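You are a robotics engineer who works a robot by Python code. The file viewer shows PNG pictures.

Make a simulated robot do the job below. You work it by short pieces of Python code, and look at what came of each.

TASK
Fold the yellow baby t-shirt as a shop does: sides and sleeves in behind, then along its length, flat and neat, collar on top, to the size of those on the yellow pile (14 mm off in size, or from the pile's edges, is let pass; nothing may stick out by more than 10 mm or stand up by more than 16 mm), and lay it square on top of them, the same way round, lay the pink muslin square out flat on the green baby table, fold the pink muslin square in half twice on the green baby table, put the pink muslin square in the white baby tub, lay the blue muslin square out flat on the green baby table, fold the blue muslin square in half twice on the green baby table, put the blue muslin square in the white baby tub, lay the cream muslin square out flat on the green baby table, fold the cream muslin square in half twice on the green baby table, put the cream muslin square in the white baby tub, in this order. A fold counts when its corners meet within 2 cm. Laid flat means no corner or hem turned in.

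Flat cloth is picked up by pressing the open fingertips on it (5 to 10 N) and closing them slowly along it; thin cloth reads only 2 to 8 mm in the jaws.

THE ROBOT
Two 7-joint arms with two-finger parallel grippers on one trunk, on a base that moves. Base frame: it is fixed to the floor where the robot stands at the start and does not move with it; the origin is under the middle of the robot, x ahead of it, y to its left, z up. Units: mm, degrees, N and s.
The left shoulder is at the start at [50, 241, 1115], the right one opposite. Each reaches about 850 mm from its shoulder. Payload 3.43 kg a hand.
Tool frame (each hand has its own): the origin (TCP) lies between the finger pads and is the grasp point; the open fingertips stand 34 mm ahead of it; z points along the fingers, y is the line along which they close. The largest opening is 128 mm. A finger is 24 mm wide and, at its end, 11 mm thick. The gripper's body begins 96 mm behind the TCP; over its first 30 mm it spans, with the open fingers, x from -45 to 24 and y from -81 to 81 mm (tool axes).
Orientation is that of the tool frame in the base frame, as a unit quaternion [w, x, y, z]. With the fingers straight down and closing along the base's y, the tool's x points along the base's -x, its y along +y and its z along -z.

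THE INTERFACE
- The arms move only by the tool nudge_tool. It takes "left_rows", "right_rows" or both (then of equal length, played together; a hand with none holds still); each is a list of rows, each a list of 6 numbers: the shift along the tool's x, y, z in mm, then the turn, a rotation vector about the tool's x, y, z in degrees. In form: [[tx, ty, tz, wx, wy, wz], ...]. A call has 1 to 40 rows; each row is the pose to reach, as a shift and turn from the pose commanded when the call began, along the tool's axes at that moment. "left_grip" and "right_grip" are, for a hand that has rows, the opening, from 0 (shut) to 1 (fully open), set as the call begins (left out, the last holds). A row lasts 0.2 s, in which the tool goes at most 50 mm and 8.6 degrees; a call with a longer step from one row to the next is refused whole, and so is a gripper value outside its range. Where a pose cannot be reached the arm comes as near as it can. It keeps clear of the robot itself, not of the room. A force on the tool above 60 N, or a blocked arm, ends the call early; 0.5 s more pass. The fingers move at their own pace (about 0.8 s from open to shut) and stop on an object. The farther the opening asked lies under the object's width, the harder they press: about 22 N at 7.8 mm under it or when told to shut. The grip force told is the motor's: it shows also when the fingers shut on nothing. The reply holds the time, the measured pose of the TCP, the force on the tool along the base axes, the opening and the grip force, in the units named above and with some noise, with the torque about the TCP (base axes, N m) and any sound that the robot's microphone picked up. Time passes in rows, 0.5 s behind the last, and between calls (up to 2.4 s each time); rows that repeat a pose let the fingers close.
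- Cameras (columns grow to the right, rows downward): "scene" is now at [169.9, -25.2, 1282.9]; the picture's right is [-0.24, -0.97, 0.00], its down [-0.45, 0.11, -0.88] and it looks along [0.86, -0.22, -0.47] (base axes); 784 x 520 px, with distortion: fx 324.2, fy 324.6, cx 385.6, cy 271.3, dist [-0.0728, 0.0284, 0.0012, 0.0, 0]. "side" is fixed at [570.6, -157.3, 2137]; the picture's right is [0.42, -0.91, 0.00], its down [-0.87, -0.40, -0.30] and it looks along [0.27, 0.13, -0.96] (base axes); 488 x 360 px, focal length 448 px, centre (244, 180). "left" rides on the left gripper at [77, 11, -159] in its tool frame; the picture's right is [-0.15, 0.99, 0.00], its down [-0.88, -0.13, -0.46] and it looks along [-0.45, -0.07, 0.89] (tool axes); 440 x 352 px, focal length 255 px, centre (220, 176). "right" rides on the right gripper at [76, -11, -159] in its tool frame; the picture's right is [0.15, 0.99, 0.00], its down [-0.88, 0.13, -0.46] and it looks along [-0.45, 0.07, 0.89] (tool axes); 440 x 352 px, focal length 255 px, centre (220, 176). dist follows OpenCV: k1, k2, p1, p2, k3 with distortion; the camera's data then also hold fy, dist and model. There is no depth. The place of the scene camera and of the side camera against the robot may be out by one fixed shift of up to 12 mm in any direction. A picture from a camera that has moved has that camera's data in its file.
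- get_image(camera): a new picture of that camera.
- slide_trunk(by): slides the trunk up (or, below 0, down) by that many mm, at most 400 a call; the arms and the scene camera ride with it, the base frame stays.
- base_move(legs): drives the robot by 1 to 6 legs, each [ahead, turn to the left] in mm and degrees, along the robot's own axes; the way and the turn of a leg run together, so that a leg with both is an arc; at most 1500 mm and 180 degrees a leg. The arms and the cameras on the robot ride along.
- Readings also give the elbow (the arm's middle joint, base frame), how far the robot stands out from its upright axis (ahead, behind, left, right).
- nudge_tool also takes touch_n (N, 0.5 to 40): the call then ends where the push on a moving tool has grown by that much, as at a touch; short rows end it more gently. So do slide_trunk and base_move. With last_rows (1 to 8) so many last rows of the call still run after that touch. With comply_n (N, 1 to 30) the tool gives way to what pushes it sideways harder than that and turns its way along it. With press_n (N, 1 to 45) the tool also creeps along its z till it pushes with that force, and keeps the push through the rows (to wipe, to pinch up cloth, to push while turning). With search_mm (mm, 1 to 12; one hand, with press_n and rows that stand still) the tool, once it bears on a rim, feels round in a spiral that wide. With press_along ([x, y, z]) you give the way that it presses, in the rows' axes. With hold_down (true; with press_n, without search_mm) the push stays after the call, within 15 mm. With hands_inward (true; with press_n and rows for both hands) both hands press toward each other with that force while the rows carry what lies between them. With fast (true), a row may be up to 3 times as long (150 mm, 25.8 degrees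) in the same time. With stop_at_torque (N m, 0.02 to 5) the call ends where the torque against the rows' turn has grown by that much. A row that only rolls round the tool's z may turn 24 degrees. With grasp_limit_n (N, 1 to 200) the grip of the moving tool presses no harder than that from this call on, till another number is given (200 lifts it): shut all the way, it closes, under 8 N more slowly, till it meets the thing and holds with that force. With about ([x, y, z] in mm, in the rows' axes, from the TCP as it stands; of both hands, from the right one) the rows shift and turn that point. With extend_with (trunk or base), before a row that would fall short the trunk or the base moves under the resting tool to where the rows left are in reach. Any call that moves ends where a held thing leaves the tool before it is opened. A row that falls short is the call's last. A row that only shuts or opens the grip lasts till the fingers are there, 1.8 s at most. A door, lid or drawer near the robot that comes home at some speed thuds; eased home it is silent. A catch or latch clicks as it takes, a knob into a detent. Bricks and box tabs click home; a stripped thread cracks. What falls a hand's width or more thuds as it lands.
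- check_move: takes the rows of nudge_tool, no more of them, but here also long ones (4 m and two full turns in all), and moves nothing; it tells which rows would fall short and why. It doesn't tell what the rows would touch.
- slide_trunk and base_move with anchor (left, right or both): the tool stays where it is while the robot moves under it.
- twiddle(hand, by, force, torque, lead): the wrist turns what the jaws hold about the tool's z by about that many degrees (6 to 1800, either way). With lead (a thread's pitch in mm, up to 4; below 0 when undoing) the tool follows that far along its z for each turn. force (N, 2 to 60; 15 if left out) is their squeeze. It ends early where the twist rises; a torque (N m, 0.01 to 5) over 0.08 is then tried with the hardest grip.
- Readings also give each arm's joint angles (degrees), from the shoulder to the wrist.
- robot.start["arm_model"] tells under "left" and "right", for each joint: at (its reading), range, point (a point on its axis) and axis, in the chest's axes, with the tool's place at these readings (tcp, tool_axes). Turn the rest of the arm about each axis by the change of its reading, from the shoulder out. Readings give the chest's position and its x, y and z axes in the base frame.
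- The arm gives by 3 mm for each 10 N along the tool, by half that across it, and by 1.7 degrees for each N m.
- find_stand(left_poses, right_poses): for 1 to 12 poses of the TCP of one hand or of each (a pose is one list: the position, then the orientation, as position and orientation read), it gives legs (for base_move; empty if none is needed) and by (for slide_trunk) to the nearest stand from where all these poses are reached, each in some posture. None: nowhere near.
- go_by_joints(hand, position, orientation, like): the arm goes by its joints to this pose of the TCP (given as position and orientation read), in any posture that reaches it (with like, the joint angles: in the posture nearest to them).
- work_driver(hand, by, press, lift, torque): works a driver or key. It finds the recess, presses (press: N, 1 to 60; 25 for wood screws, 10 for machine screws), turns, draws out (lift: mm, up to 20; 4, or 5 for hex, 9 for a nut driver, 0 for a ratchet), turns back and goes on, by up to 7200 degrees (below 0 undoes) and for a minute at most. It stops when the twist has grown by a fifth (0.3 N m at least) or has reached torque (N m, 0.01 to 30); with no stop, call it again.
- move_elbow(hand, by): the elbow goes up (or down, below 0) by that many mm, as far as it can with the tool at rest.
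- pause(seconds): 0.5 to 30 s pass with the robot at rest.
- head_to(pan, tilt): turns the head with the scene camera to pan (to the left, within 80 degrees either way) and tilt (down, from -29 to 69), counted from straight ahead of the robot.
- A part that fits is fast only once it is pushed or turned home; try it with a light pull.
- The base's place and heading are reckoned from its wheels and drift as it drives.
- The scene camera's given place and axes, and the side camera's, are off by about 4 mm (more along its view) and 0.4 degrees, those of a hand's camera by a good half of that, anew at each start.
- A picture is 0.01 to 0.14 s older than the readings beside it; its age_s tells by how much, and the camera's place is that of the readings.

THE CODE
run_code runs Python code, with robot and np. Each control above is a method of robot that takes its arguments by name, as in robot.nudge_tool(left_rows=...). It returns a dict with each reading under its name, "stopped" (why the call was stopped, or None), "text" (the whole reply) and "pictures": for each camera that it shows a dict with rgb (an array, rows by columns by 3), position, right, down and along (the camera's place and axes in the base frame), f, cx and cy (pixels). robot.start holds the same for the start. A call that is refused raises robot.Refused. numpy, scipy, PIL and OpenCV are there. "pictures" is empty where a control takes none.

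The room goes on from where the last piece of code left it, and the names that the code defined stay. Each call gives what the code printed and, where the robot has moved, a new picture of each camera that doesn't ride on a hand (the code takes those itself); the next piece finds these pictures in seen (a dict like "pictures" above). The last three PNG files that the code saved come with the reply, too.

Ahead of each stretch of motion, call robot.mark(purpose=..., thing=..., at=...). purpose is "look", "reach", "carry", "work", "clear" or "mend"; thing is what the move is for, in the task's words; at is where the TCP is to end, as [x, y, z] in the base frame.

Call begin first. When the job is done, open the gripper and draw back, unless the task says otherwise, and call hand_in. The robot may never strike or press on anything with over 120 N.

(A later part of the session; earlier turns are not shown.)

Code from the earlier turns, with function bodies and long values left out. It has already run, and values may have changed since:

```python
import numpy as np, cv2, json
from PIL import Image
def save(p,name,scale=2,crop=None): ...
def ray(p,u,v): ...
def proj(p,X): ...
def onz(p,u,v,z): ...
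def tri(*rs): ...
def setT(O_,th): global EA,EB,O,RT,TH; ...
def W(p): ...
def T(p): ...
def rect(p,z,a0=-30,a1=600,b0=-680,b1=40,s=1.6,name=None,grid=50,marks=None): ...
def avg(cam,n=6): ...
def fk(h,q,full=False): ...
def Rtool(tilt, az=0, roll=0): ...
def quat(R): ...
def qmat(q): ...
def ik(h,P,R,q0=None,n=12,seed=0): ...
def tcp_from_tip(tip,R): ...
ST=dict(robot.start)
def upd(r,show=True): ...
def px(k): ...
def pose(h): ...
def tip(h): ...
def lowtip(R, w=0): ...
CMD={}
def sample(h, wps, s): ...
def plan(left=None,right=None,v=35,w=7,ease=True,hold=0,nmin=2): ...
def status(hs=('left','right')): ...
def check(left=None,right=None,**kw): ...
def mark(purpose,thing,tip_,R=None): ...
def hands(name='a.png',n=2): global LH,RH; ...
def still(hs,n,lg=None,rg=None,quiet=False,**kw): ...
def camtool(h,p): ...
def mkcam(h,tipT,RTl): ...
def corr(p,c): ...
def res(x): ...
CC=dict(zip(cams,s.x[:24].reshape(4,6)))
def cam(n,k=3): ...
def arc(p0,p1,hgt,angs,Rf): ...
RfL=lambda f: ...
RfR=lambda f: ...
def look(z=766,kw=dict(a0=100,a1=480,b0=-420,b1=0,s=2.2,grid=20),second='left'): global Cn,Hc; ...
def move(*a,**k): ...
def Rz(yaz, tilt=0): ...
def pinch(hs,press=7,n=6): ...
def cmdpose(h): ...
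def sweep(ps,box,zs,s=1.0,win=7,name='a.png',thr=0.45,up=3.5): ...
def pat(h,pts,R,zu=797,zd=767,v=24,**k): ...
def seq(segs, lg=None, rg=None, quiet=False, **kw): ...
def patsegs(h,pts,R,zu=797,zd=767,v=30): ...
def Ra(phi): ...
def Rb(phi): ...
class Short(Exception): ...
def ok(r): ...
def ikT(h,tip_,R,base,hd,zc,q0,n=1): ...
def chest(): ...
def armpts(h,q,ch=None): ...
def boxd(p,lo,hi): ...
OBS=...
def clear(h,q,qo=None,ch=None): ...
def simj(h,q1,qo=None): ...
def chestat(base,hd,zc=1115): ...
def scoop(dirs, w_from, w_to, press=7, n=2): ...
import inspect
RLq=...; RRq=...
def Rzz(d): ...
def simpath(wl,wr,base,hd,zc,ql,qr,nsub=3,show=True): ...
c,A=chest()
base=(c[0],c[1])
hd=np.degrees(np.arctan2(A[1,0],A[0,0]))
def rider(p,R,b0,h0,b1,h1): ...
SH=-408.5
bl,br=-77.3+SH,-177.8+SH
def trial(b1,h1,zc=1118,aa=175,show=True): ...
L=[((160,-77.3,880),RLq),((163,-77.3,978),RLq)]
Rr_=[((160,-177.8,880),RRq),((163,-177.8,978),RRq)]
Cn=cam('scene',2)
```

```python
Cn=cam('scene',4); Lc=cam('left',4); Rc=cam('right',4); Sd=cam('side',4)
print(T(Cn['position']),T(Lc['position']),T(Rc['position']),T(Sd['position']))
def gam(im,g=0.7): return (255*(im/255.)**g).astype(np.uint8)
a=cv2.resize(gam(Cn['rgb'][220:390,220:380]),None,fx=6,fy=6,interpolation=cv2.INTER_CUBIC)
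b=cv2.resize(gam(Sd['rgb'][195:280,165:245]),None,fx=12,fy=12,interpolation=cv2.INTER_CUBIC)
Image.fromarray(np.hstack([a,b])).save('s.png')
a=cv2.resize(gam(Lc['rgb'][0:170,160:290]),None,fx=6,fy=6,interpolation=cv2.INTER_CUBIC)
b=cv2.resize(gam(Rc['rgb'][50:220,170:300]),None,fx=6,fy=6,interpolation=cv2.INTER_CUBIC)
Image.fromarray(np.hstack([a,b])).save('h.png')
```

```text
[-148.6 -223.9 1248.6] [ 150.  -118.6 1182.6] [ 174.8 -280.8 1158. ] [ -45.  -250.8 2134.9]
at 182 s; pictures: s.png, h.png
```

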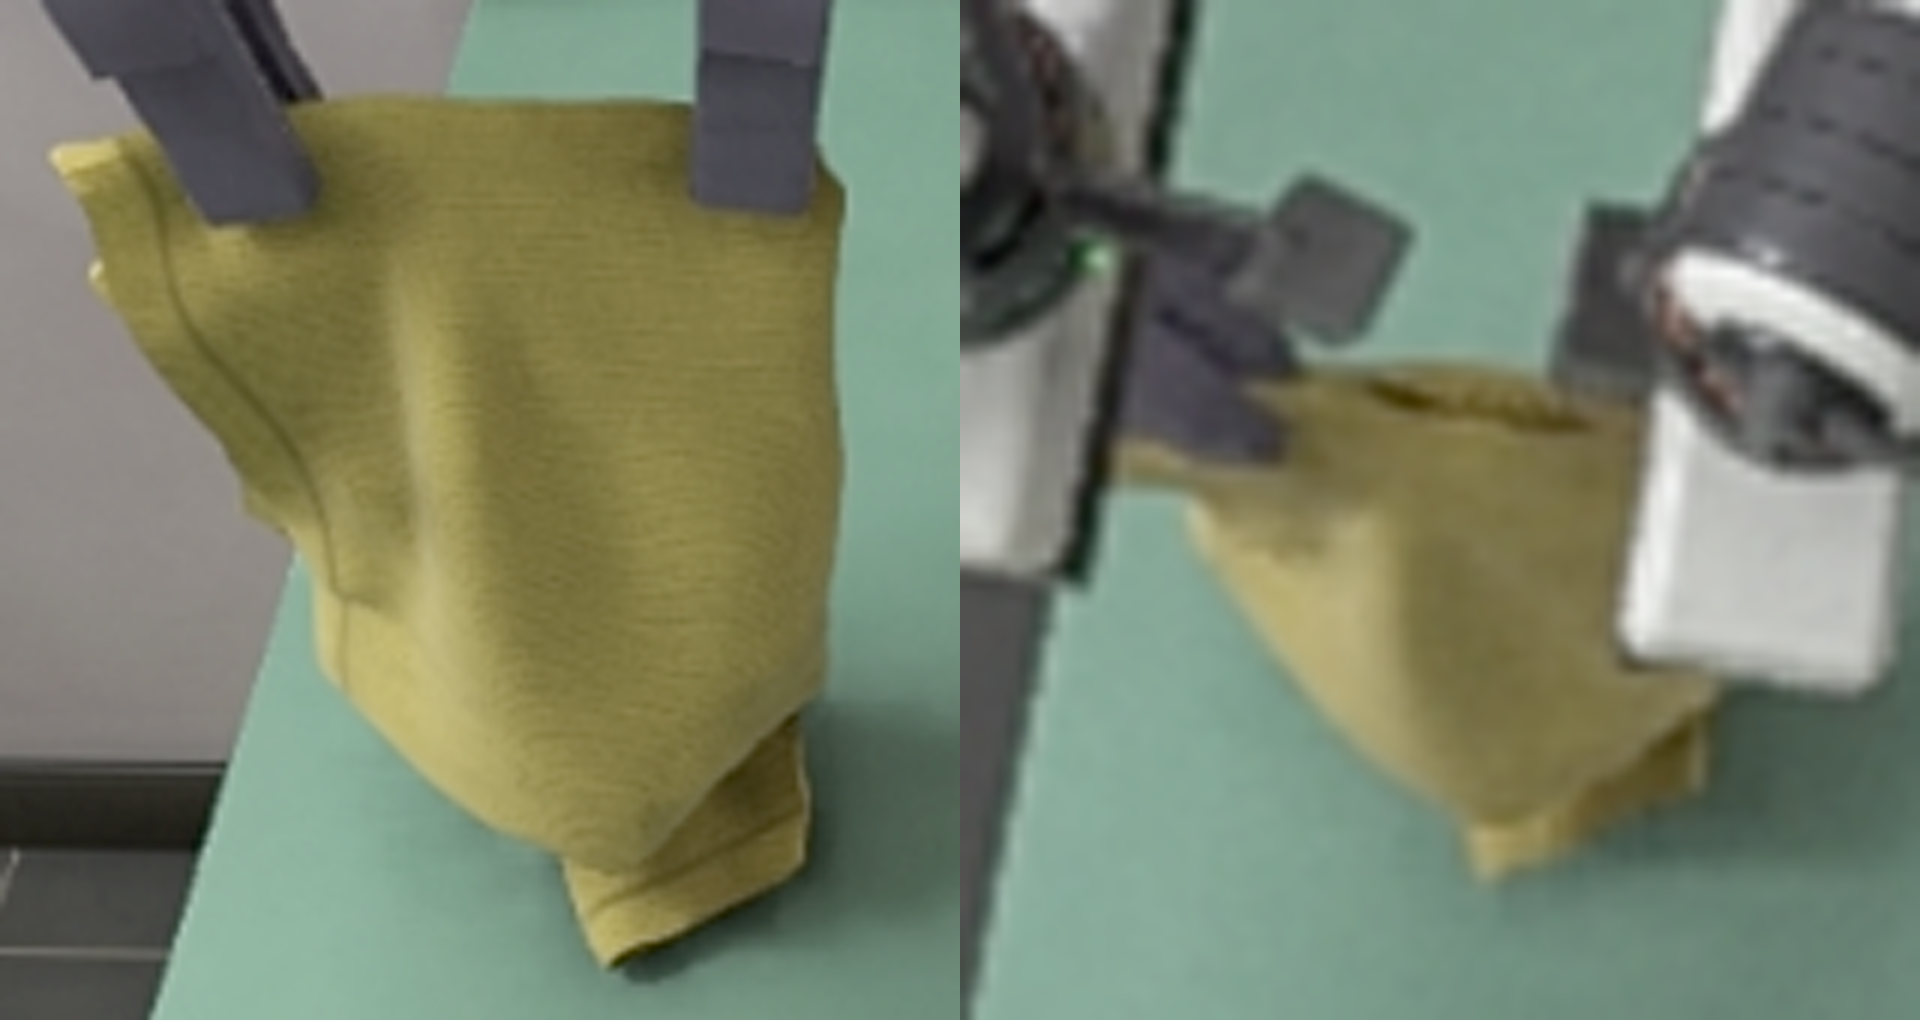

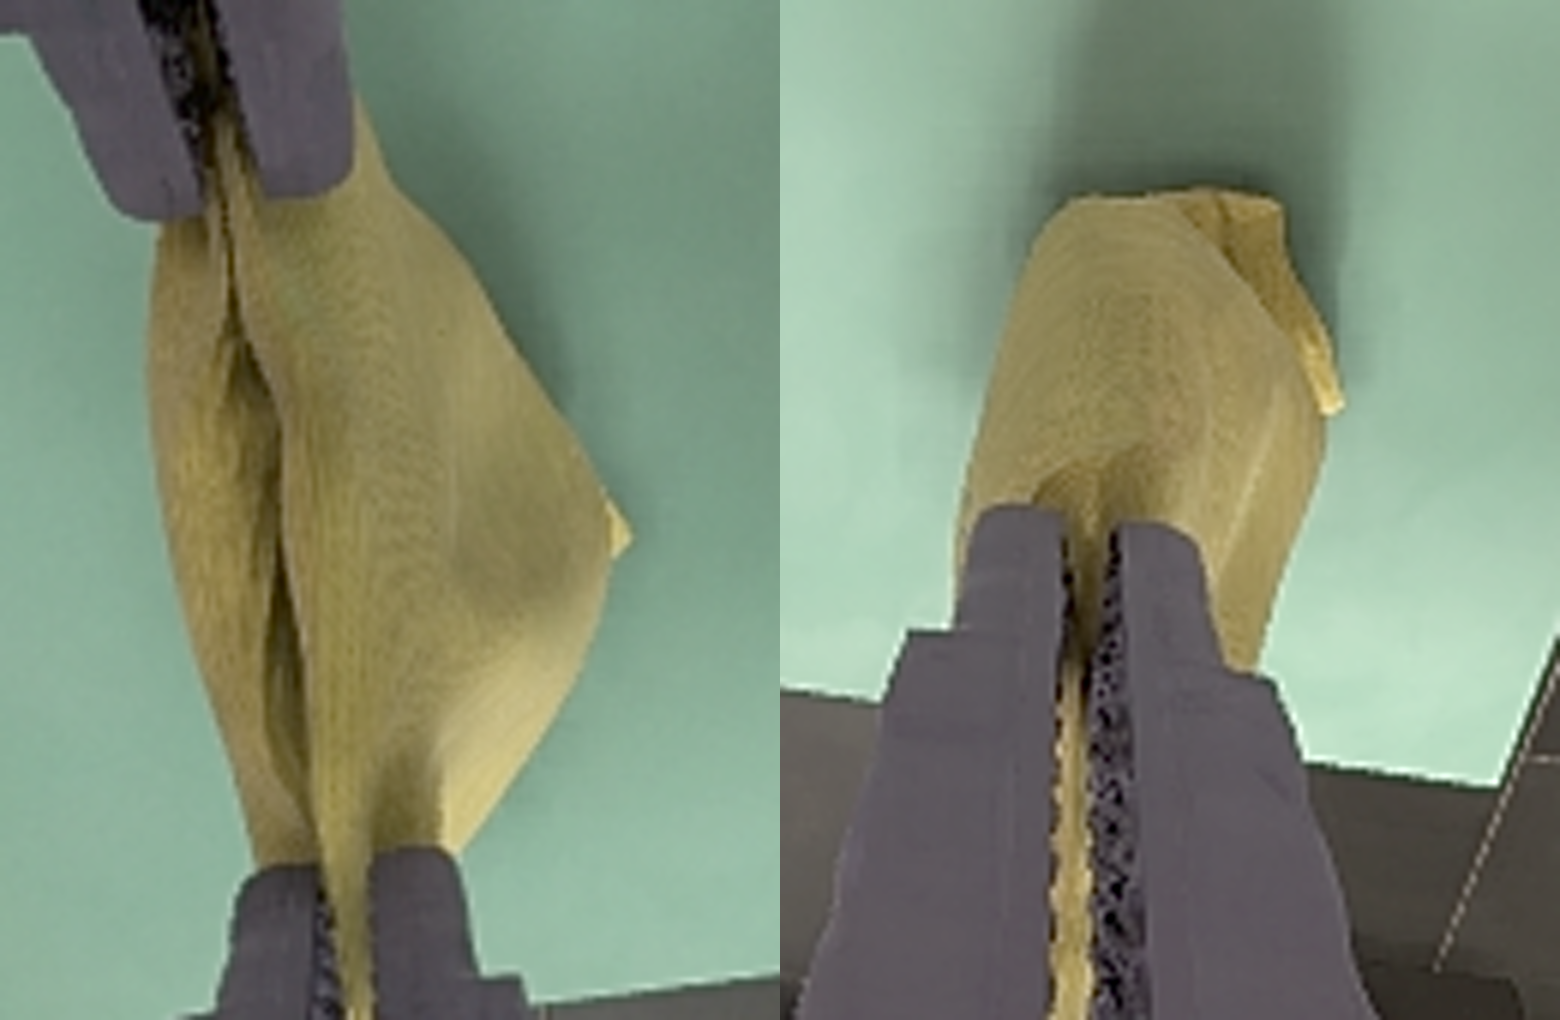

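```python
S_=lambda x,y:ray(Cn,220+x/6,220+y/6); D_=lambda x,y:ray(Sd,165+(x-960)/12,195+y/12)
L_=lambda x,y:ray(Lc,160+x/6,y/6); R_=lambda x,y:ray(Rc,170+(x-780)/6,50+y/6)
for n,rs in dict(cuff1=(S_(608,967),D_(1490,882),L_(634,538),R_(1342,410)),cuff2=(S_(803,865),D_(1700,785),R_(1282,205)),bulge=(S_(615,870),D_(1490,825),L_(610,560),R_(1325,440))).items():
    X,e=tri(*rs); print(n,T(X).round(),e)
def rectv(p,a,b0,b1,z0,z1,s=3,grid=20):
    H=int((z1-z0)*s);Wd=int((b1-b0)*s)
    Z,Bb=np.meshgrid(z1-(np.arange(H)+.5)/s,b1-(np.arange(Wd)+.5)/s,indexing='ij')
    uv=proj(p,W(np.c_[np.full(Z.size,a),Bb.ravel(),Z.ravel()]))-0.5
    im=cv2.remap(np.ascontiguousarray(p['rgb']),uv[:,0].reshape(H,Wd).astype(np.float32),uv[:,1].reshape(H,Wd).astype(np.float32),cv2.INTER_CUBIC)
    ov=im.copy()
    for z in range(int(np.ceil(z0/grid))*grid,int(z1)+1,grid): cv2.line(ov,(0,int((z1-z)*s)),(Wd,int((z1-z)*s)),(255,255,255),1)
    for b in range(int(np.ceil(b0/grid))*grid,int(b1)+1,grid): cv2.line(ov,(int((b1-b)*s),0),(int((b1-b)*s),H),(255,255,255),1)
    im=cv2.addWeighted(ov,.25,im,.75,0)
    for z in range(int(np.ceil(z0/grid))*grid,int(z1)+1,grid): cv2.putText(im,str(z),(2,int((z1-z)*s)-2),0,.45,(255,0,0),1,cv2.LINE_AA)
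    for b in range(int(np.ceil(b0/grid))*grid,int(b1)+1,grid): cv2.putText(im,str(b),(int((b1-b)*s)+2,12),0,.45,(255,0,0),1,cv2.LINE_AA)
    return im
Image.fromarray(gam(rectv(Cn,155,-240,10,700,1020))).save('a.png')
```

```text
cuff1 [  88. -127.  768.] [0.8 2.  1.4 2.4]
cuff2 [ 117. -176.  768.] [0.2 0.2 0. ]
bulge [  98. -127.  796.] [3.4 1.5 3.9 0.7]
at 182 s; pictures: a.png
```

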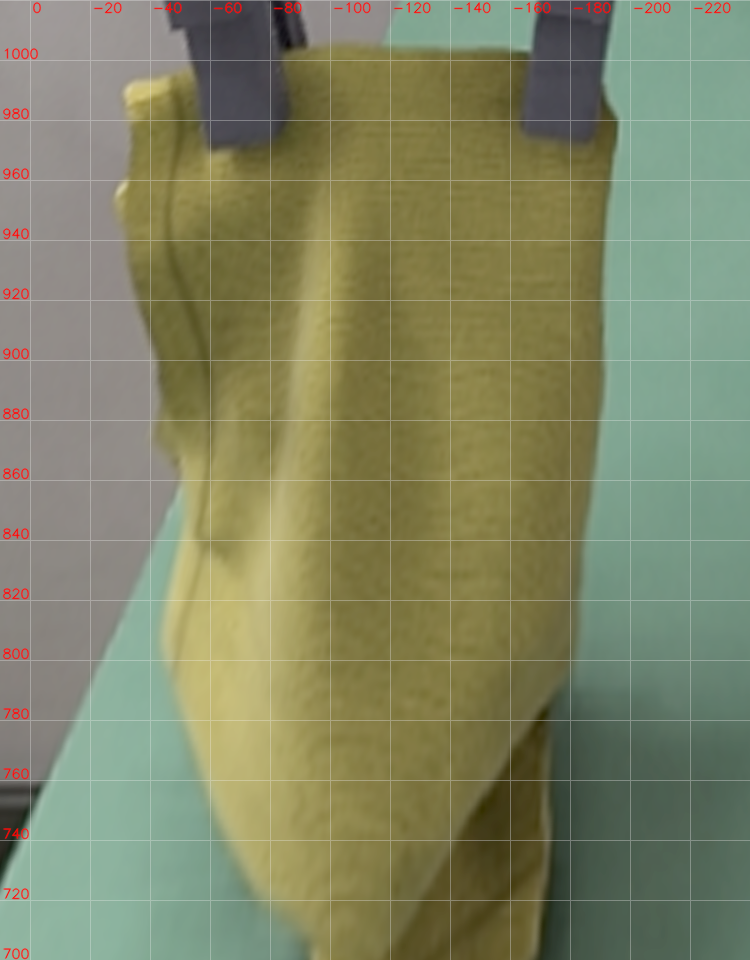

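```python
OBS['post']=((530,-45,762),(560,-6,1050)); OBS['pile']=((345,-610,762),(500,-430,797))
def fin(b1,h1,zc,azL=0,show=True):
    aL,aR=478,367
    P=[(-400,955,82,38),(-600,948,82,38),(-530,875,68,38),(-455,812,50,36)]
    wl=[((aL,b,z),Rzz(azL*(tl-50)/32)@Ra(-tl)@Rz(90,0)) for b,z,tl,tr in P]; wr=[((aR,b,z),Rb(tr)@Rz(-90,0)) for b,z,tl,tr in P]
    q_l=ikT('left',wl[0][0],wl[0][1],b1,h1,zc,np.array([70,20,-90,60,-10,70,-100.]))[2]; q_r=ikT('right',wr[0][0],wr[0][1],b1,h1,zc,np.array([100,7,-79,77,-100,70,70.]))[2]
    return simpath(wl,wr,b1,h1,zc,q_l,q_r,show=show)
for b1,h1,zc,az in (((-220,-380),-22,1000,0),((-220,-380),-22,1000,15),((-220,-330),-28,1000,15),((-220,-330),-28,930,15),((-220,-450),-18,960,20)):
    print('==',b1,h1,zc,az); fin(b1,h1,zc,az)
```

```text
== (-220, -380) -22 1000 0
0 0.0 e 0.0 0.0 [  61   38  -19   53  -65   82 -157] [117 -14 -92  63 -95  73  59] [1, 23, 138, 86, 27, 52, 142, 92]
0 1.0 e 0.0 0.0 [  70   17  -29   42  -73   66 -158] [112  16 -91  80 -97  70  46] [8, 30, 130, 103, 27, 232, 103, 92]
1 1.0 e 0.0 0.0 [  68   28  -38   49  -73   71 -154] [ 106    8  -95   83 -106   67   59] [19, 41, 79, 94, 27, 184, 59, 91]
2 1.0 e 0.0 0.0 [  74   37  -57   52  -72   74 -151] [ 100   -4  -97   77 -111   68   66] [12, 34, 54, 35, 27, 154, 0, 89]
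{'shelf': 1.0, 'musl': 23.0, 'tub': 54.0, 'table': 35.0, 'wall': 27.0, 'post': 52.0, 'pile': 0.0, 'other': 89.0}
== (-220, -380) -22 1000 15
0 0.0 e 0.0 0.0 [  46   44  -12   80  -73   62 -140] [117 -14 -92  63 -95  73  59] [1, 23, 138, 43, 64, 105, 141, 93]
0 1.0 e 0.0 0.0 [  63   28  -41   71  -81   40 -132] [112  16 -91  80 -97  70  46] [8, 30, 126, 74, 64, 248, 103, 93]
1 1.0 e 0.0 0.0 [  63   34  -41   65  -77   59 -140] [ 106    8  -95   83 -106   67   59] [19, 41, 79, 82, 47, 197, 59, 92]
2 1.0 e 0.0 0.0 [  74   37  -57   52  -72   74 -151] [ 100   -4  -97   77 -111   68   66] [12, 34, 54, 35, 27, 154, 0, 89]
{'shelf': 1.0, 'musl': 23.0, 'tub': 54.0, 'table': 35.0, 'wall': 27.0, 'post': 105.0, 'pile': 0.0, 'other': 89.0}
== (-220, -330) -28 1000 15
0 0.0 e 0.0 0.0 [  43   54  -20   87  -67   49 -137] [116 -13 -91  62 -94  71  52] [1, 23, 138, 67, 64, 105, 141, 93]
0 1.0 e 0.0 0.0 [  64   33  -46   74  -82   34 -126] [110  13 -90  72 -94  68  35] [8, 30, 126, 85, 64, 230, 103, 93]
1 1.0 e 0.0 0.0 [  62   38  -42   70  -79   53 -135] [ 104    7  -93   78 -104   65   49] [19, 41, 79, 83, 47, 186, 59, 92]
2 1.0 e 0.0 0.0 [  72   42  -56   59  -73   70 -145] [  99   -4  -95   74 -110   65   58] [12, 34, 54, 35, 27, 147, 0, 89]
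{'shelf': 1.0, 'musl': 23.0, 'tub': 54.0, 'table': 35.0, 'wall': 27.0, 'post': 105.0, 'pile': 0.0, 'other': 89.0}
== (-220, -330) -28 930 15
0 0.0 e 0.0 0.0 [  53   53  -19   85  -72   56 -128] [123 -17 -89  50 -85  75  43] [1, 23, 138, 19, 64, 105, 141, 93]
0 1.0 e 0.0 0.0 [  75   35  -52   73  -81   36 -119] [116   9 -88  62 -87  73  29] [8, 30, 126, 62, 64, 224, 103, 93]
1 1.0 e 0.0 0.0 [  73   40  -48   69  -76   56 -129] [111   5 -91  72 -95  69  44] [19, 41, 79, 56, 47, 184, 59, 92]
2 1.0 e 0.0 0.0 [  82   42  -62   58  -69   73 -141] [ 107   -5  -93   71 -101   68   53] [12, 34, 54, 35, 27, 146, 0, 89]
{'shelf': 1.0, 'musl': 23.0, 'tub': 54.0, 'table': 19.0, 'wall': 27.0, 'post': 105.0, 'pile': 0.0, 'other': 89.0}
== (-220, -450) -18 960 20
0 0.0 e 0.0 1.2 [  50   48  -14   80  -71   63 -136] [122 -23 -90  48 -91  78  56] [1, 23, 138, 27, 65, 127, 141, 90]
0 1.0 e 0.0 0.0 [  67   35  -45   78  -81   39 -123] [118  11 -92  78 -93  75  52] [8, 30, 115, 58, 65, 268, 103, 89]
1 1.0 e 0.0 0.0 [  67   37  -41   67  -75   62 -138] [ 113    2  -95   80 -101   72   64] [19, 41, 79, 61, 53, 208, 59, 84]
2 1.0 e 0.0 0.0 [  81   37  -59   46  -67   81 -156] [ 106  -11  -96   71 -106   72   69] [12, 34, 54, 35, 27, 160, 0, 89]
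{'shelf': 1.0, 'musl': 23.0, 'tub': 54.0, 'table': 26.0, 'wall': 27.0, 'post': 127.0, 'pile': 0.0, 'other': 84.0}
at 182 s; pictures: none, as the robot has not moved
```

```python
def both(pts,b_l=-79,b_r=-179.5):
    return [((a,b_l,z),Rb(t)@RLq) for a,z,t in pts],[((a,b_r,z),Rb(t)@RRq) for a,z,t in pts]
L1,R1=both([(135,1015,-6),(85,1022,-16)]); L2,R2=both([(100,975,-16),(175,880,-12),(245,805,-6),(268,782,-4)])
simpath([((163,-77.3,978),RLq)]+L1+L2,[((163,-177.8,978),RRq)]+R1+R2,base,hd,c[2],np.array(ST['left_joint angles']),np.array(ST['right_joint angles']))
check(L1+L2,R1+R2,v=25)
```

```text
0 0.0 e 0.0 0.0 [112  41 -98  96 -66  86 -36] [ 117    7 -105   77  -57   78  155] [123, 145, 251, 214, 325, 304, 341, 22]
0 1.0 e 0.0 0.0 [ 118   39 -100   93  -57   92  -36] [ 124    6 -109   74  -44   82  151] [147, 160, 272, 249, 334, 325, 373, 22]
1 1.0 e 0.0 0.0 [ 120   40 -102   94  -47   96  -33] [ 125    5 -111   75  -33   85  151] [174, 181, 275, 252, 346, 354, 403, 22]
2 1.0 e 0.0 0.0 [ 113   40 -102   94  -53   92  -35] [ 119    5 -111   75  -39   82  150] [147, 159, 245, 205, 331, 326, 371, 22]
3 1.0 e 0.0 0.0 [  99   34 -101   82  -65   86  -44] [ 101    2 -105   61  -58   82  145] [71, 95, 206, 112, 274, 252, 289, 22]
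4 1.0 e 0.0 0.0 [ 88  28 -96  66 -77  81 -52] [ 87  -5 -95  41 -78  82 135] [27, 52, 163, 39, 224, 199, 216, 22]
5 1.0 e 0.0 0.0 [ 84  25 -94  60 -80  79 -56] [ 83 -10 -92  30 -83  81 128] [13, 41, 146, 16, 207, 183, 195, 22]
{'shelf': 13.0, 'musl': 41.0, 'tub': 146.0, 'table': 16.0, 'wall': 207.0, 'post': 183.0, 'pile': 195.0, 'other': 22.0}
18 rows: every row is in reach
at 182 s; pictures: scene, side
```

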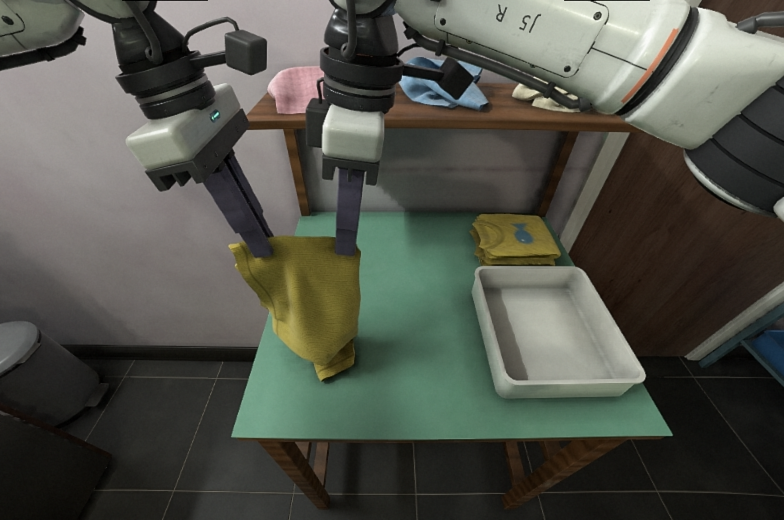

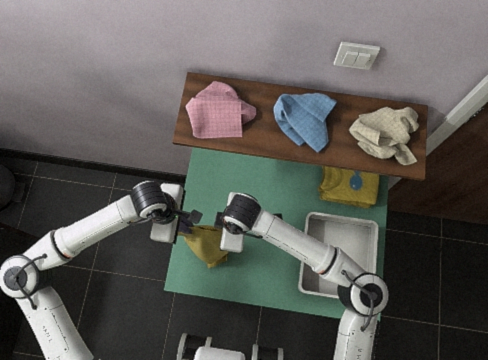

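```python
mark('mend','yellow baby t-shirt',(85,-129,1015),RLq)
L1,R1=both([(140,1012,-5),(85,1018,-15)])
r=ok(move(L1,R1,v=22))
Cn=cam('scene',2); save(Cn,'s.png',3,(160,140,460,460)); hands('h.png')
```

```text
["left joints allow a turn about the tool's z of: [150.0, -230.0]", "right joints allow a turn about the tool's z of: [40.0, -340.0]"]
left tip [  85.1  -79.4 1017. ] z [-0.25, -0.19, -0.95] w 5.4 gf 21.7 F [ 0.7 -2.1  1.4] q [107.0, 41.0, -85.0, 95.0, -56.0, 103.0, -27.0] el [ -19.  204. 1191.]
right tip [  83.8 -178.9 1017.9] z [-0.25, 0.15, -0.96] w 5.4 gf 21.9 F [-0.1 -0.7  1.6] q [110.0, 8.0, -88.0, 77.0, -55.0, 96.0, 163.0] el [  34. -491. 1223.]
at 184 s; pictures: scene, side, s.png, h.png
```

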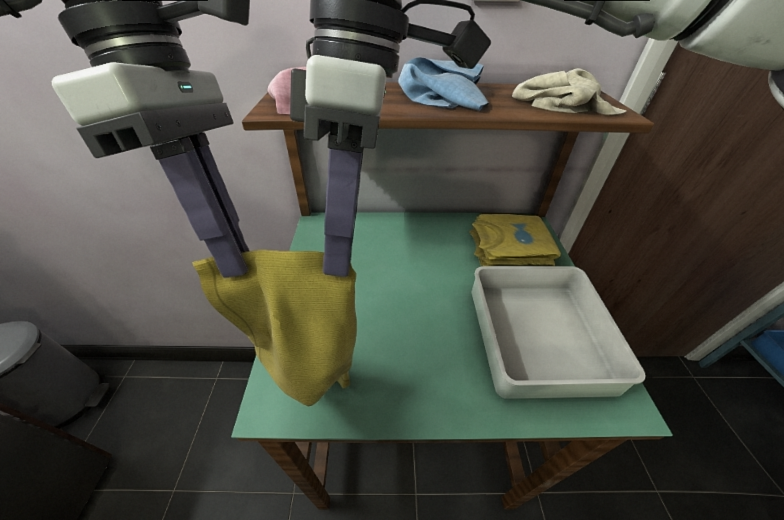

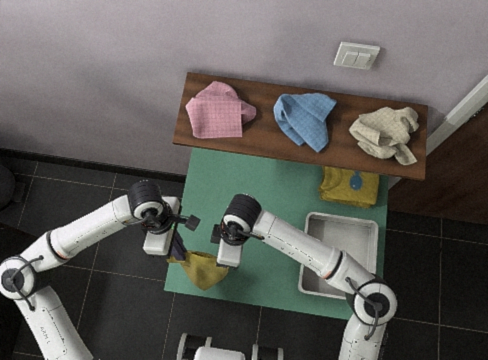

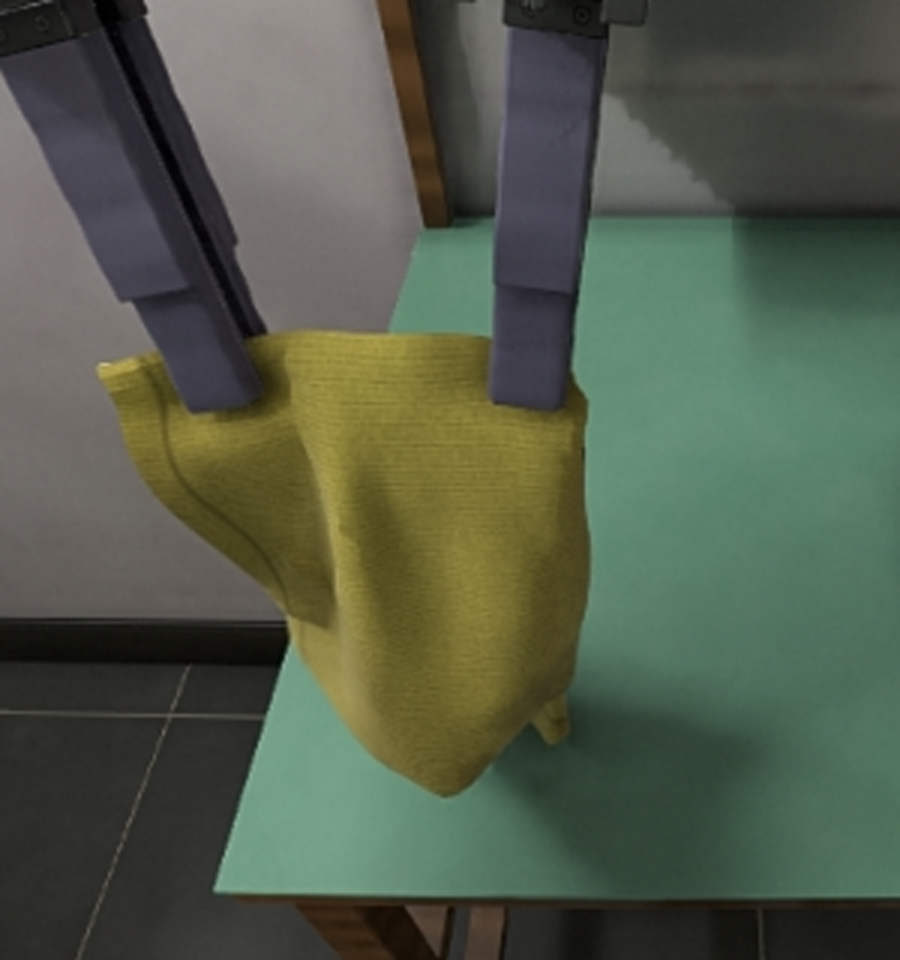

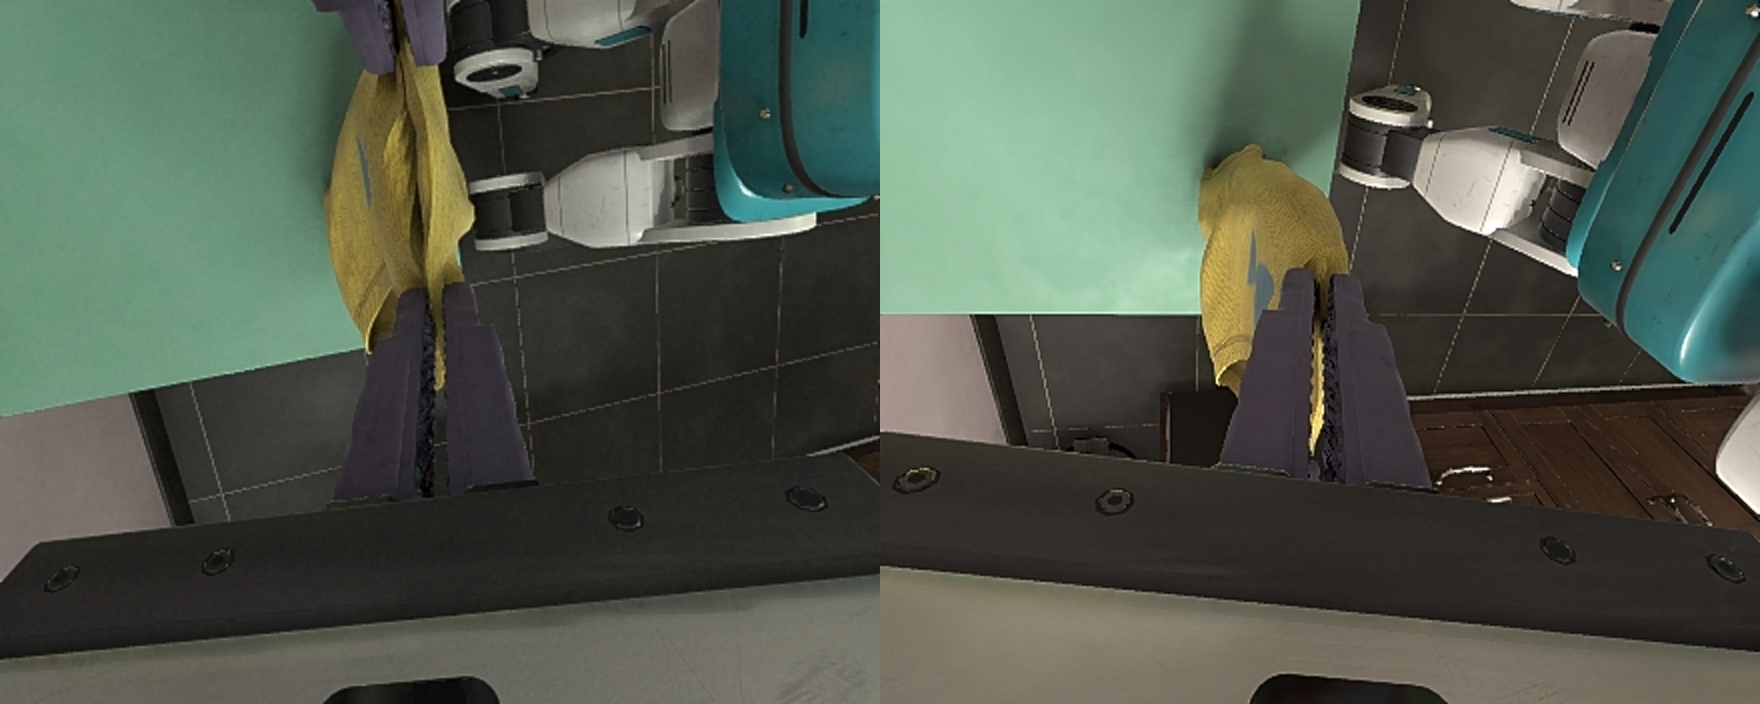

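```python
mark('mend','yellow baby t-shirt',(272,-129,782),RLq)
La,Ra_=both([(35,1016,-26)])
L2,R2=both([(42,990,-25),(135,900,-15),(235,808,-4),(272,781,3)])
r=ok(seq([dict(left=La,right=Ra_,v=25),dict(left=L2,right=R2,v=25)]))
Cn=cam('scene',2); save(Cn,'s.png',3,(190,220,460,460)); hands('h.png')
```

```text
t 188.5 rows 20
left tip [272.8 -80.  780.8] z [0.05, -0.19, -0.98] w 5.0 gf 22.4 F [ 0.1 -1.9  0.2] q [84.0, 30.0, -94.0, 70.0, -86.0, 72.0, -51.0] el [  23.  151. 1089.]
right tip [ 271.8 -179.6  780.1] z [0.05, 0.16, -0.99] w 5.2 gf 21.8 F [-0.2 -0.   1. ] q [91.0, -4.0, -110.0, 47.0, -71.0, 67.0, 137.0] el [  51. -428. 1115.]
at 189 s; pictures: scene, side, s.png, h.png
```

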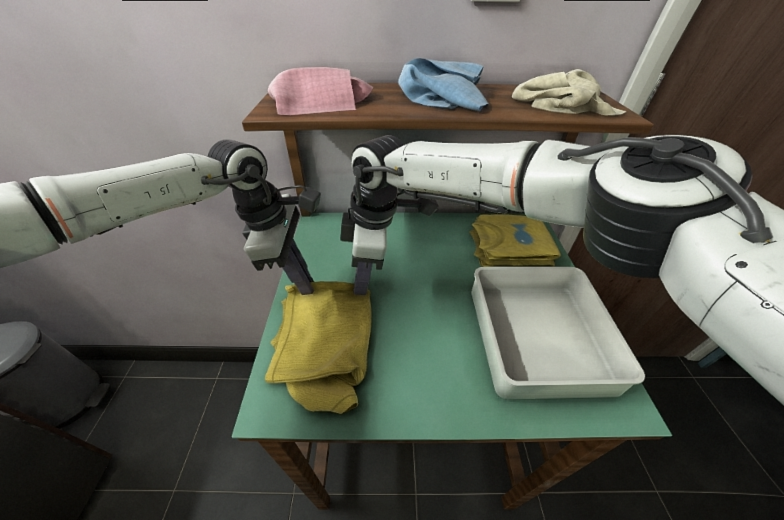

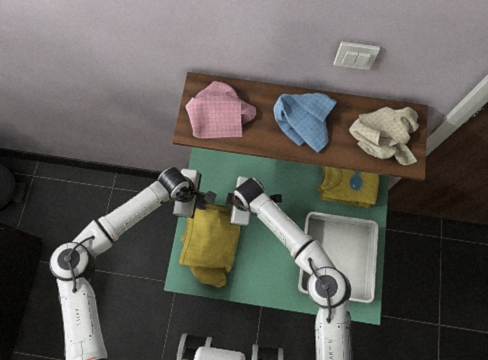

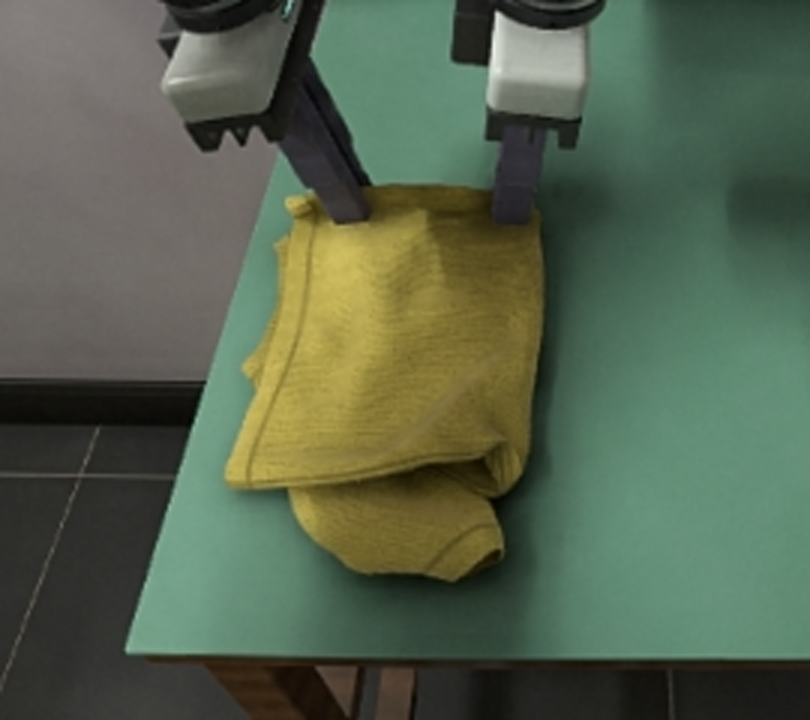

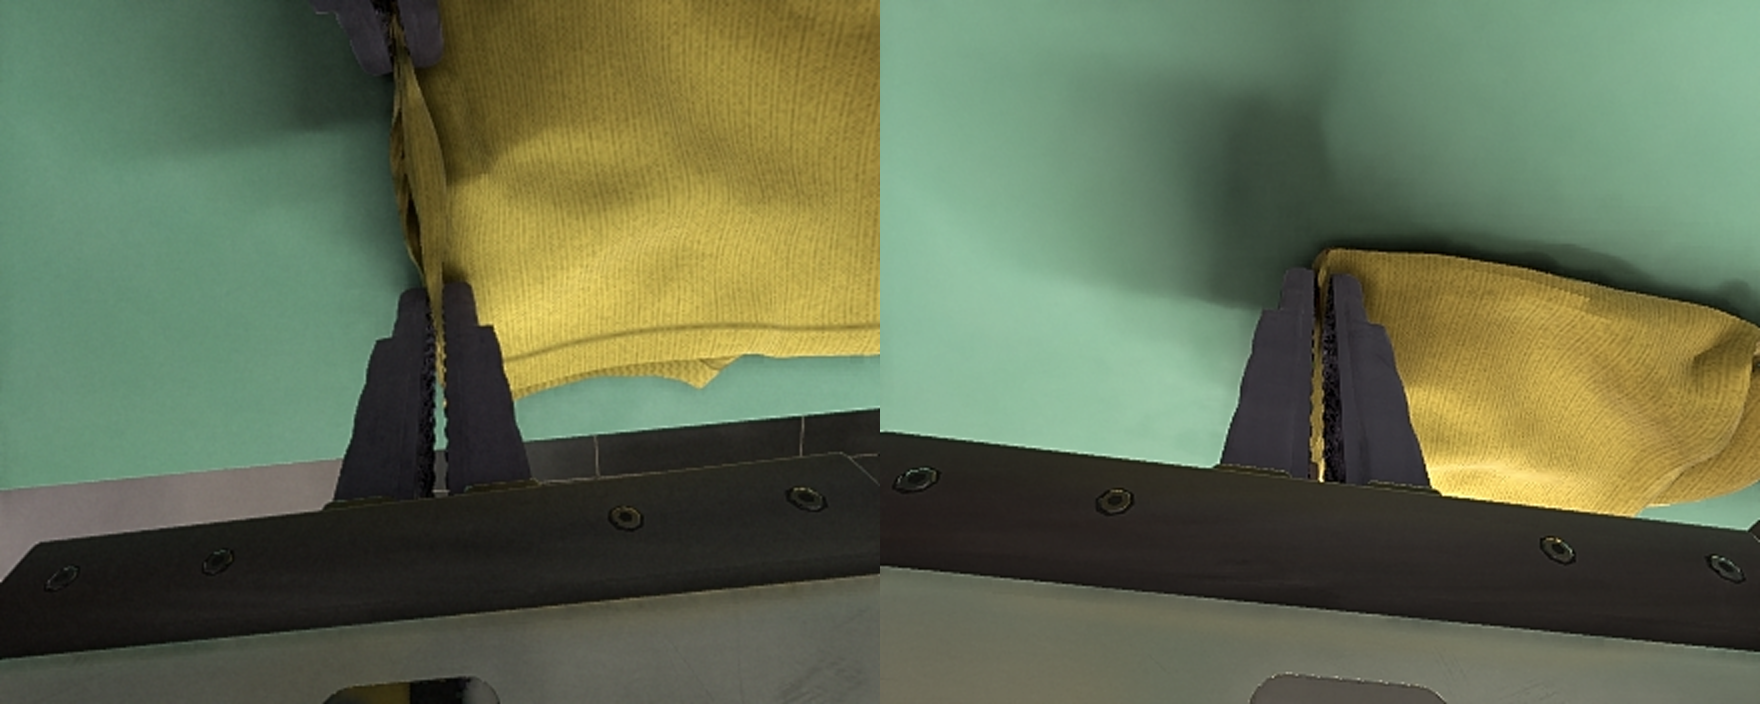

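```python
Cb=cam('scene',3); Lb=cam('left',2)
mark('mend','yellow baby t-shirt',(272,-129,781),RLq)
r=upd(robot.base_move(legs=[[75,0]],anchor='both')); CMD['left']=CMD['right']=None
print(r['text'][:300]); status(); print(chest())
Cn=cam('scene',3)
kw=dict(a0=-20,a1=330,b0=-680,b1=20,s=1.3,grid=50)
Image.fromarray(np.vstack([rect(Cb,762,**kw),rect(Cn,762,**kw)])).save('a.png')
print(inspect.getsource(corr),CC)
```

```text
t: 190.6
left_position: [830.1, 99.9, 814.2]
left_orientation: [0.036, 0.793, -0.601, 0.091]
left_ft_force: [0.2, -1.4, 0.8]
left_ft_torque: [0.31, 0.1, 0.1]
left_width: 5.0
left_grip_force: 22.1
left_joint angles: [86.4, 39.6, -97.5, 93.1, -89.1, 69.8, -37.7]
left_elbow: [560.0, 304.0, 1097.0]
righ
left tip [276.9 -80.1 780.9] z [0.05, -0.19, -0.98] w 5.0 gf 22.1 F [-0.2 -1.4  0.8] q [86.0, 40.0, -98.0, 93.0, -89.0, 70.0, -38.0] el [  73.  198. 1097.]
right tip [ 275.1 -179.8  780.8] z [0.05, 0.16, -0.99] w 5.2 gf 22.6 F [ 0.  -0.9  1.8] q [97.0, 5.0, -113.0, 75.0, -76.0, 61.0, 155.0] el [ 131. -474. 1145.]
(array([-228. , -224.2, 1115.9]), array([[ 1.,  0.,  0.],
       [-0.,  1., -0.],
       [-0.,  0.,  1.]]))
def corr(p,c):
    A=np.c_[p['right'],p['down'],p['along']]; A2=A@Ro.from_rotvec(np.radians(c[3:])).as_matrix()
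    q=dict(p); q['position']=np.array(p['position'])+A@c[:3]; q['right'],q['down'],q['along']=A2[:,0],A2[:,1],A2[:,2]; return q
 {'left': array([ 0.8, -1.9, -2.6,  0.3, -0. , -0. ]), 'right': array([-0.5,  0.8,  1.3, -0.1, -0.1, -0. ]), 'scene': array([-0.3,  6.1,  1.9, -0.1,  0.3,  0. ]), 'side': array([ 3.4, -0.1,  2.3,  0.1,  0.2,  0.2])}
at 191 s; pictures: scene, side, a.png
```

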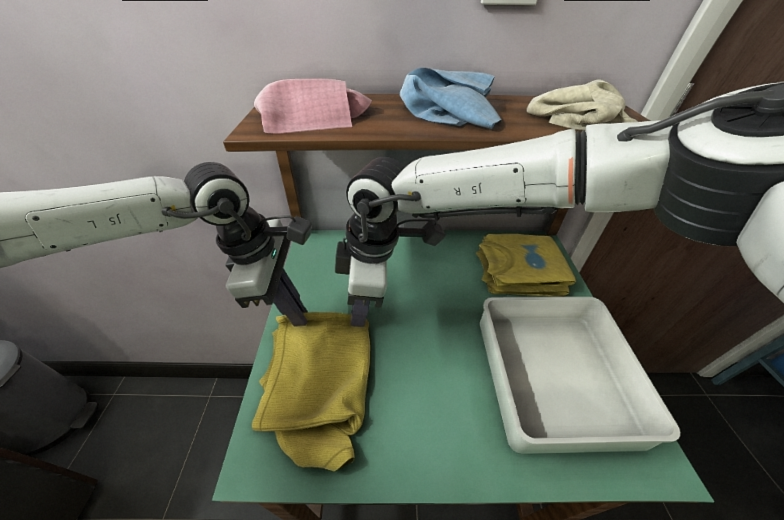

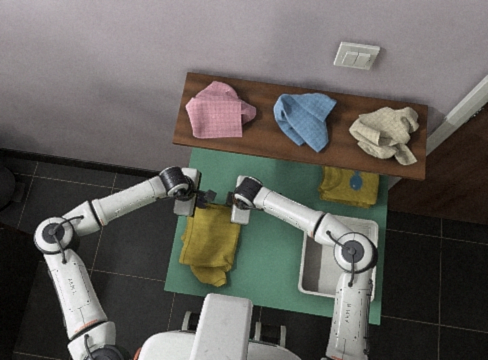

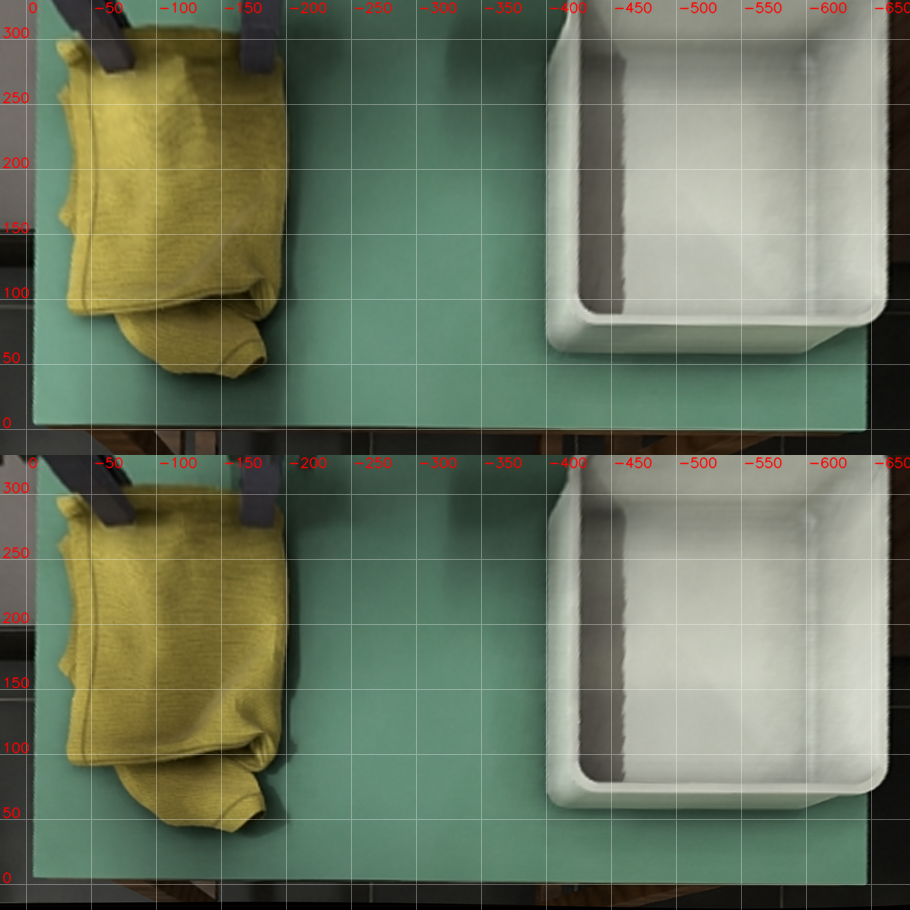

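```python
c,A=chest(); base=(c[0],c[1]); hd=np.degrees(np.arctan2(A[1,0],A[0,0]))
def Q(h): return np.array(ST[h+'_joint angles'])
def cur(h): return (tip(h),pose(h)[1])
# future poses for the unfolding
for lean0,lean1 in ((10,-20),):
    wl=[((112,-45,768),Ra(0)@Rz(90,0)),((112,-200,900),Ra(-10)@Rz(90,0)),((112,-365,775),Ra(lean1)@Rz(90,0))]
    wr=[((275,-45,770),Ra(lean0)@Rz(90,0)),((275,-200,900),Ra(0)@Rz(90,0)),((275,-365,775),Ra(-10)@Rz(90,0))]
    ql=ikT('left',*wl[0],base,hd,c[2],np.array([86,40,-98,93,-89,70,-120.]))[2]; qr=ikT('right',*wr[0],base,hd,c[2],np.array([90,0,-100,70,-80,70,-120.]))[2]
    simpath(wl,wr,base,hd,c[2],ql,qr)
```

```text
0 0.0 e 0.0 0.0 [  85   50 -101  128 -102   80 -101] [  81  -22  -92   35  -91   76 -123] [26, 56, 200, 5, 230, 207, 312, 11]
0 1.0 e 0.0 0.0 [105  28 -95 120 -78  75 -89] [ 103    2 -100   68  -74   86 -116] [28, 50, 187, 135, 230, 243, 241, 12]
1 1.0 e 0.0 0.0 [  80    6  -97  101 -104   65  -82] [  92   21 -106   83  -91   83 -118] [25, 54, 7, 6, 230, 318, 74, 12]
{'shelf': 25.0, 'musl': 50.0, 'tub': 7.0, 'table': 5.0, 'wall': 230.0, 'post': 207.0, 'pile': 74.0, 'other': 11.0}
at 191 s; pictures: none, as the robot has not moved
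```

```python
def q_at(h,p,R,b=None,h_=None,zc=None,q0=None):
    if q0 is None: q0=np.array([88,15,-97,85,-88,78,-100.])
    e=ikT(h,p,R,b or base,hd if h_ is None else h_,zc or c[2],q0); return e
for h_ in (0,6,10,14,18):
    print('heading',h_)
    print('  R left end ',[(a,int(q_at('right',(a,-45,768),Rz(90,0),h_=h_)[2][1]),int(q_at('right',(a,-45,768),Rz(90,0),h_=h_)[0])) for a in (112,160,210,250,275)])
    print('  L right end',[(a,int(q_at('left',(a,-362,768),Rz(90,0),h_=h_)[2][1]),int(q_at('left',(a,-362,768),Rz(90,0),h_=h_)[0])) for a in (112,160,210,250,275)])
```

```text
heading 0
  R left end  [(112, -19, 0), (160, -20, 0), (210, -22, 2), (250, -22, 13), (275, -22, 22)]
  L right end [(112, -11, 0), (160, -12, 0), (210, -14, 0), (250, -18, 0), (275, -22, 0)]
heading 6
  R left end  [(112, -12, 0), (160, -12, 0), (210, -14, 0), (250, -18, 0), (275, -22, 0)]
  L right end [(112, -18, 0), (160, -19, 0), (210, -22, 0), (250, -22, 13), (275, -22, 22)]
heading 10
  R left end  [(112, -8, 0), (160, -7, 0), (210, -8, 0), (250, -11, 0), (275, -14, 0)]
  L right end [(112, -22, 0), (160, -22, 4), (210, -22, 16), (250, -22, 28), (275, -22, 37)]
heading 14
  R left end  [(112, -3, 0), (160, -2, 0), (210, -2, 0), (250, -4, 0), (275, -6, 0)]
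  L right end [(112, -22, 11), (160, -22, 19), (210, -22, 31), (250, -22, 43), (275, -22, 52)]
heading 18
  R left end  [(112, 1, 0), (160, 2, 0), (210, 3, 0), (250, 1, 0), (275, 0, 0)]
  L right end [(112, -22, 25), (160, -22, 33), (210, -22, 46), (250, -22, 59), (275, -22, 68)]
at 191 s; pictures: none, as the robot has not moved
```

```python
mark('clear','yellow baby t-shirt',(296,-129,800),RLq)
L,Rr_=both([(277,775,4)]); r=ok(move(L,Rr_,v=12,quiet=True))
L,Rr_=both([(277,775,4)]); L2,R2=both([(296,777,6),(296,792,6)])
RLf=Rz(90,0); RRn=Ra(6)@Rz(-90,0)
L3=[((285,-55,825),Ra(-12)@Rz(135,0)),((280,-40,812),Ra(-20)@Rz(90,0))]
R3=[((205,-150,835),Ra(8)@Rz(-140,0)),((112,-45,812),RRn)]
simpath(L2+L3,R2+R3,base,hd,c[2],Q('left'),Q('right'))
check(L2+L3,R2+R3,v=25)
```

```text
["left joints allow a turn about the tool's z of: [130.0, -210.0]", "right joints allow a turn about the tool's z of: [30.0, -330.0]"]
0 0.0 e 0.0 0.0 [ 81  39 -91  92 -95  71 -38] [  88    7 -101   73  -91   68  156] [32, 60, 139, 11, 205, 180, 195, 22]
0 1.0 e 0.0 0.0 [ 84  40 -92  92 -93  72 -38] [ 85   7 -93  74 -96  74 156] [32, 58, 152, 26, 205, 180, 206, 22]
1 1.0 e 0.0 0.0 [ 89  42 -93  89 -82  77 -89] [ 95   5 -99  86 -83  74 129] [15, 42, 207, 58, 203, 178, 278, 8]
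2 1.0 e 0.0 0.0 [  80   48  -84   90  -81   75 -141] [ 90 -14 -97  81 -89  78  95] [35, 69, 237, 43, 225, 202, 345, 34]
{'shelf': 15.0, 'musl': 42.0, 'tub': 139.0, 'table': 11.0, 'wall': 199.0, 'post': 174.0, 'pile': 195.0, 'other': 4.0}
17 rows: every row is in reach
at 192 s; pictures: scene, side
```

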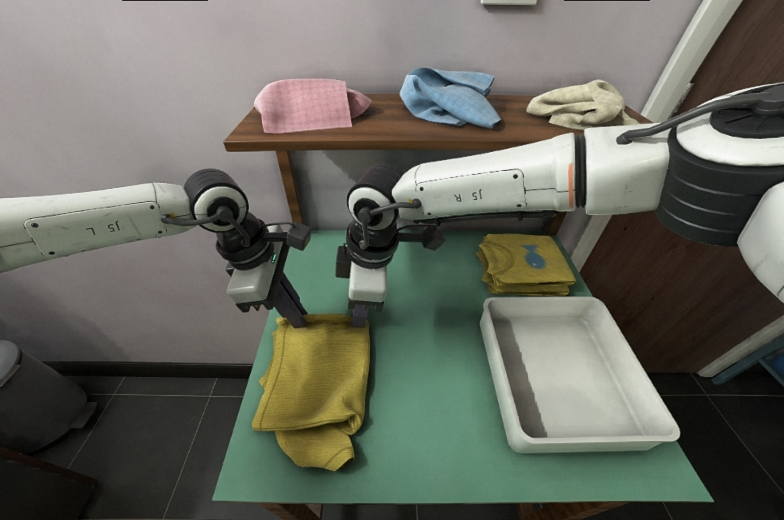

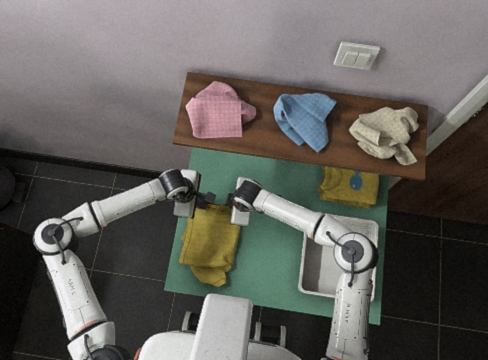

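```python
L3=[((282,-45,820),Ra(-16)@Rz(135,0)),((280,-40,812),Ra(-20)@Rz(90,0))]
R3=[((200,-170,835),Ra(8)@Rz(-140,0)),((112,-45,812),RRn)]
simpath(L2+L3,R2+R3,base,hd,c[2],Q('left'),Q('right'),show=False)
r=ok(seq([dict(left=L,right=Rr_,hold=0),dict(left=L2[:1],right=R2[:1],v=12),dict(left=L2[1:]+L3,right=R2[1:]+R3,v=28,w=8)],lg=16,rg=16))
Cn=cam('scene',2); hands('h.png')
kw=dict(a0=10,a1=330,b0=-230,b1=10,s=2.4,grid=20)
Image.fromarray(np.hstack([rect(Cn,772,**kw),rect(corr(LH,CC['left']),772,**kw),rect(corr(RH,CC['right']),772,**kw)])).save('a.png')
```

```text
{'shelf': 23.0, 'musl': 54.0, 'tub': 139.0, 'table': 11.0, 'wall': 202.0, 'post': 177.0, 'pile': 195.0, 'other': 18.0}
t 197.0 rows 22
left tip [279.7 -40.3 812. ] z [0.0, -0.34, -0.94] w 16.0 gf 0.0 F [-2.  -1.4  1.8] q [82.0, 48.0, -88.0, 90.0, -80.0, 73.0, -141.0] el [  41.  235. 1090.]
right tip [111.7 -44.7 812.4] z [0.0, 0.1, -0.99] w 16.2 gf 0.1 F [ 0.3 -0.4 -0.2] q [98.0, -16.0, -104.0, 81.0, -80.0, 69.0, 94.0] el [ 112. -363. 1155.]
at 197 s; pictures: scene, side, h.png, a.png
```

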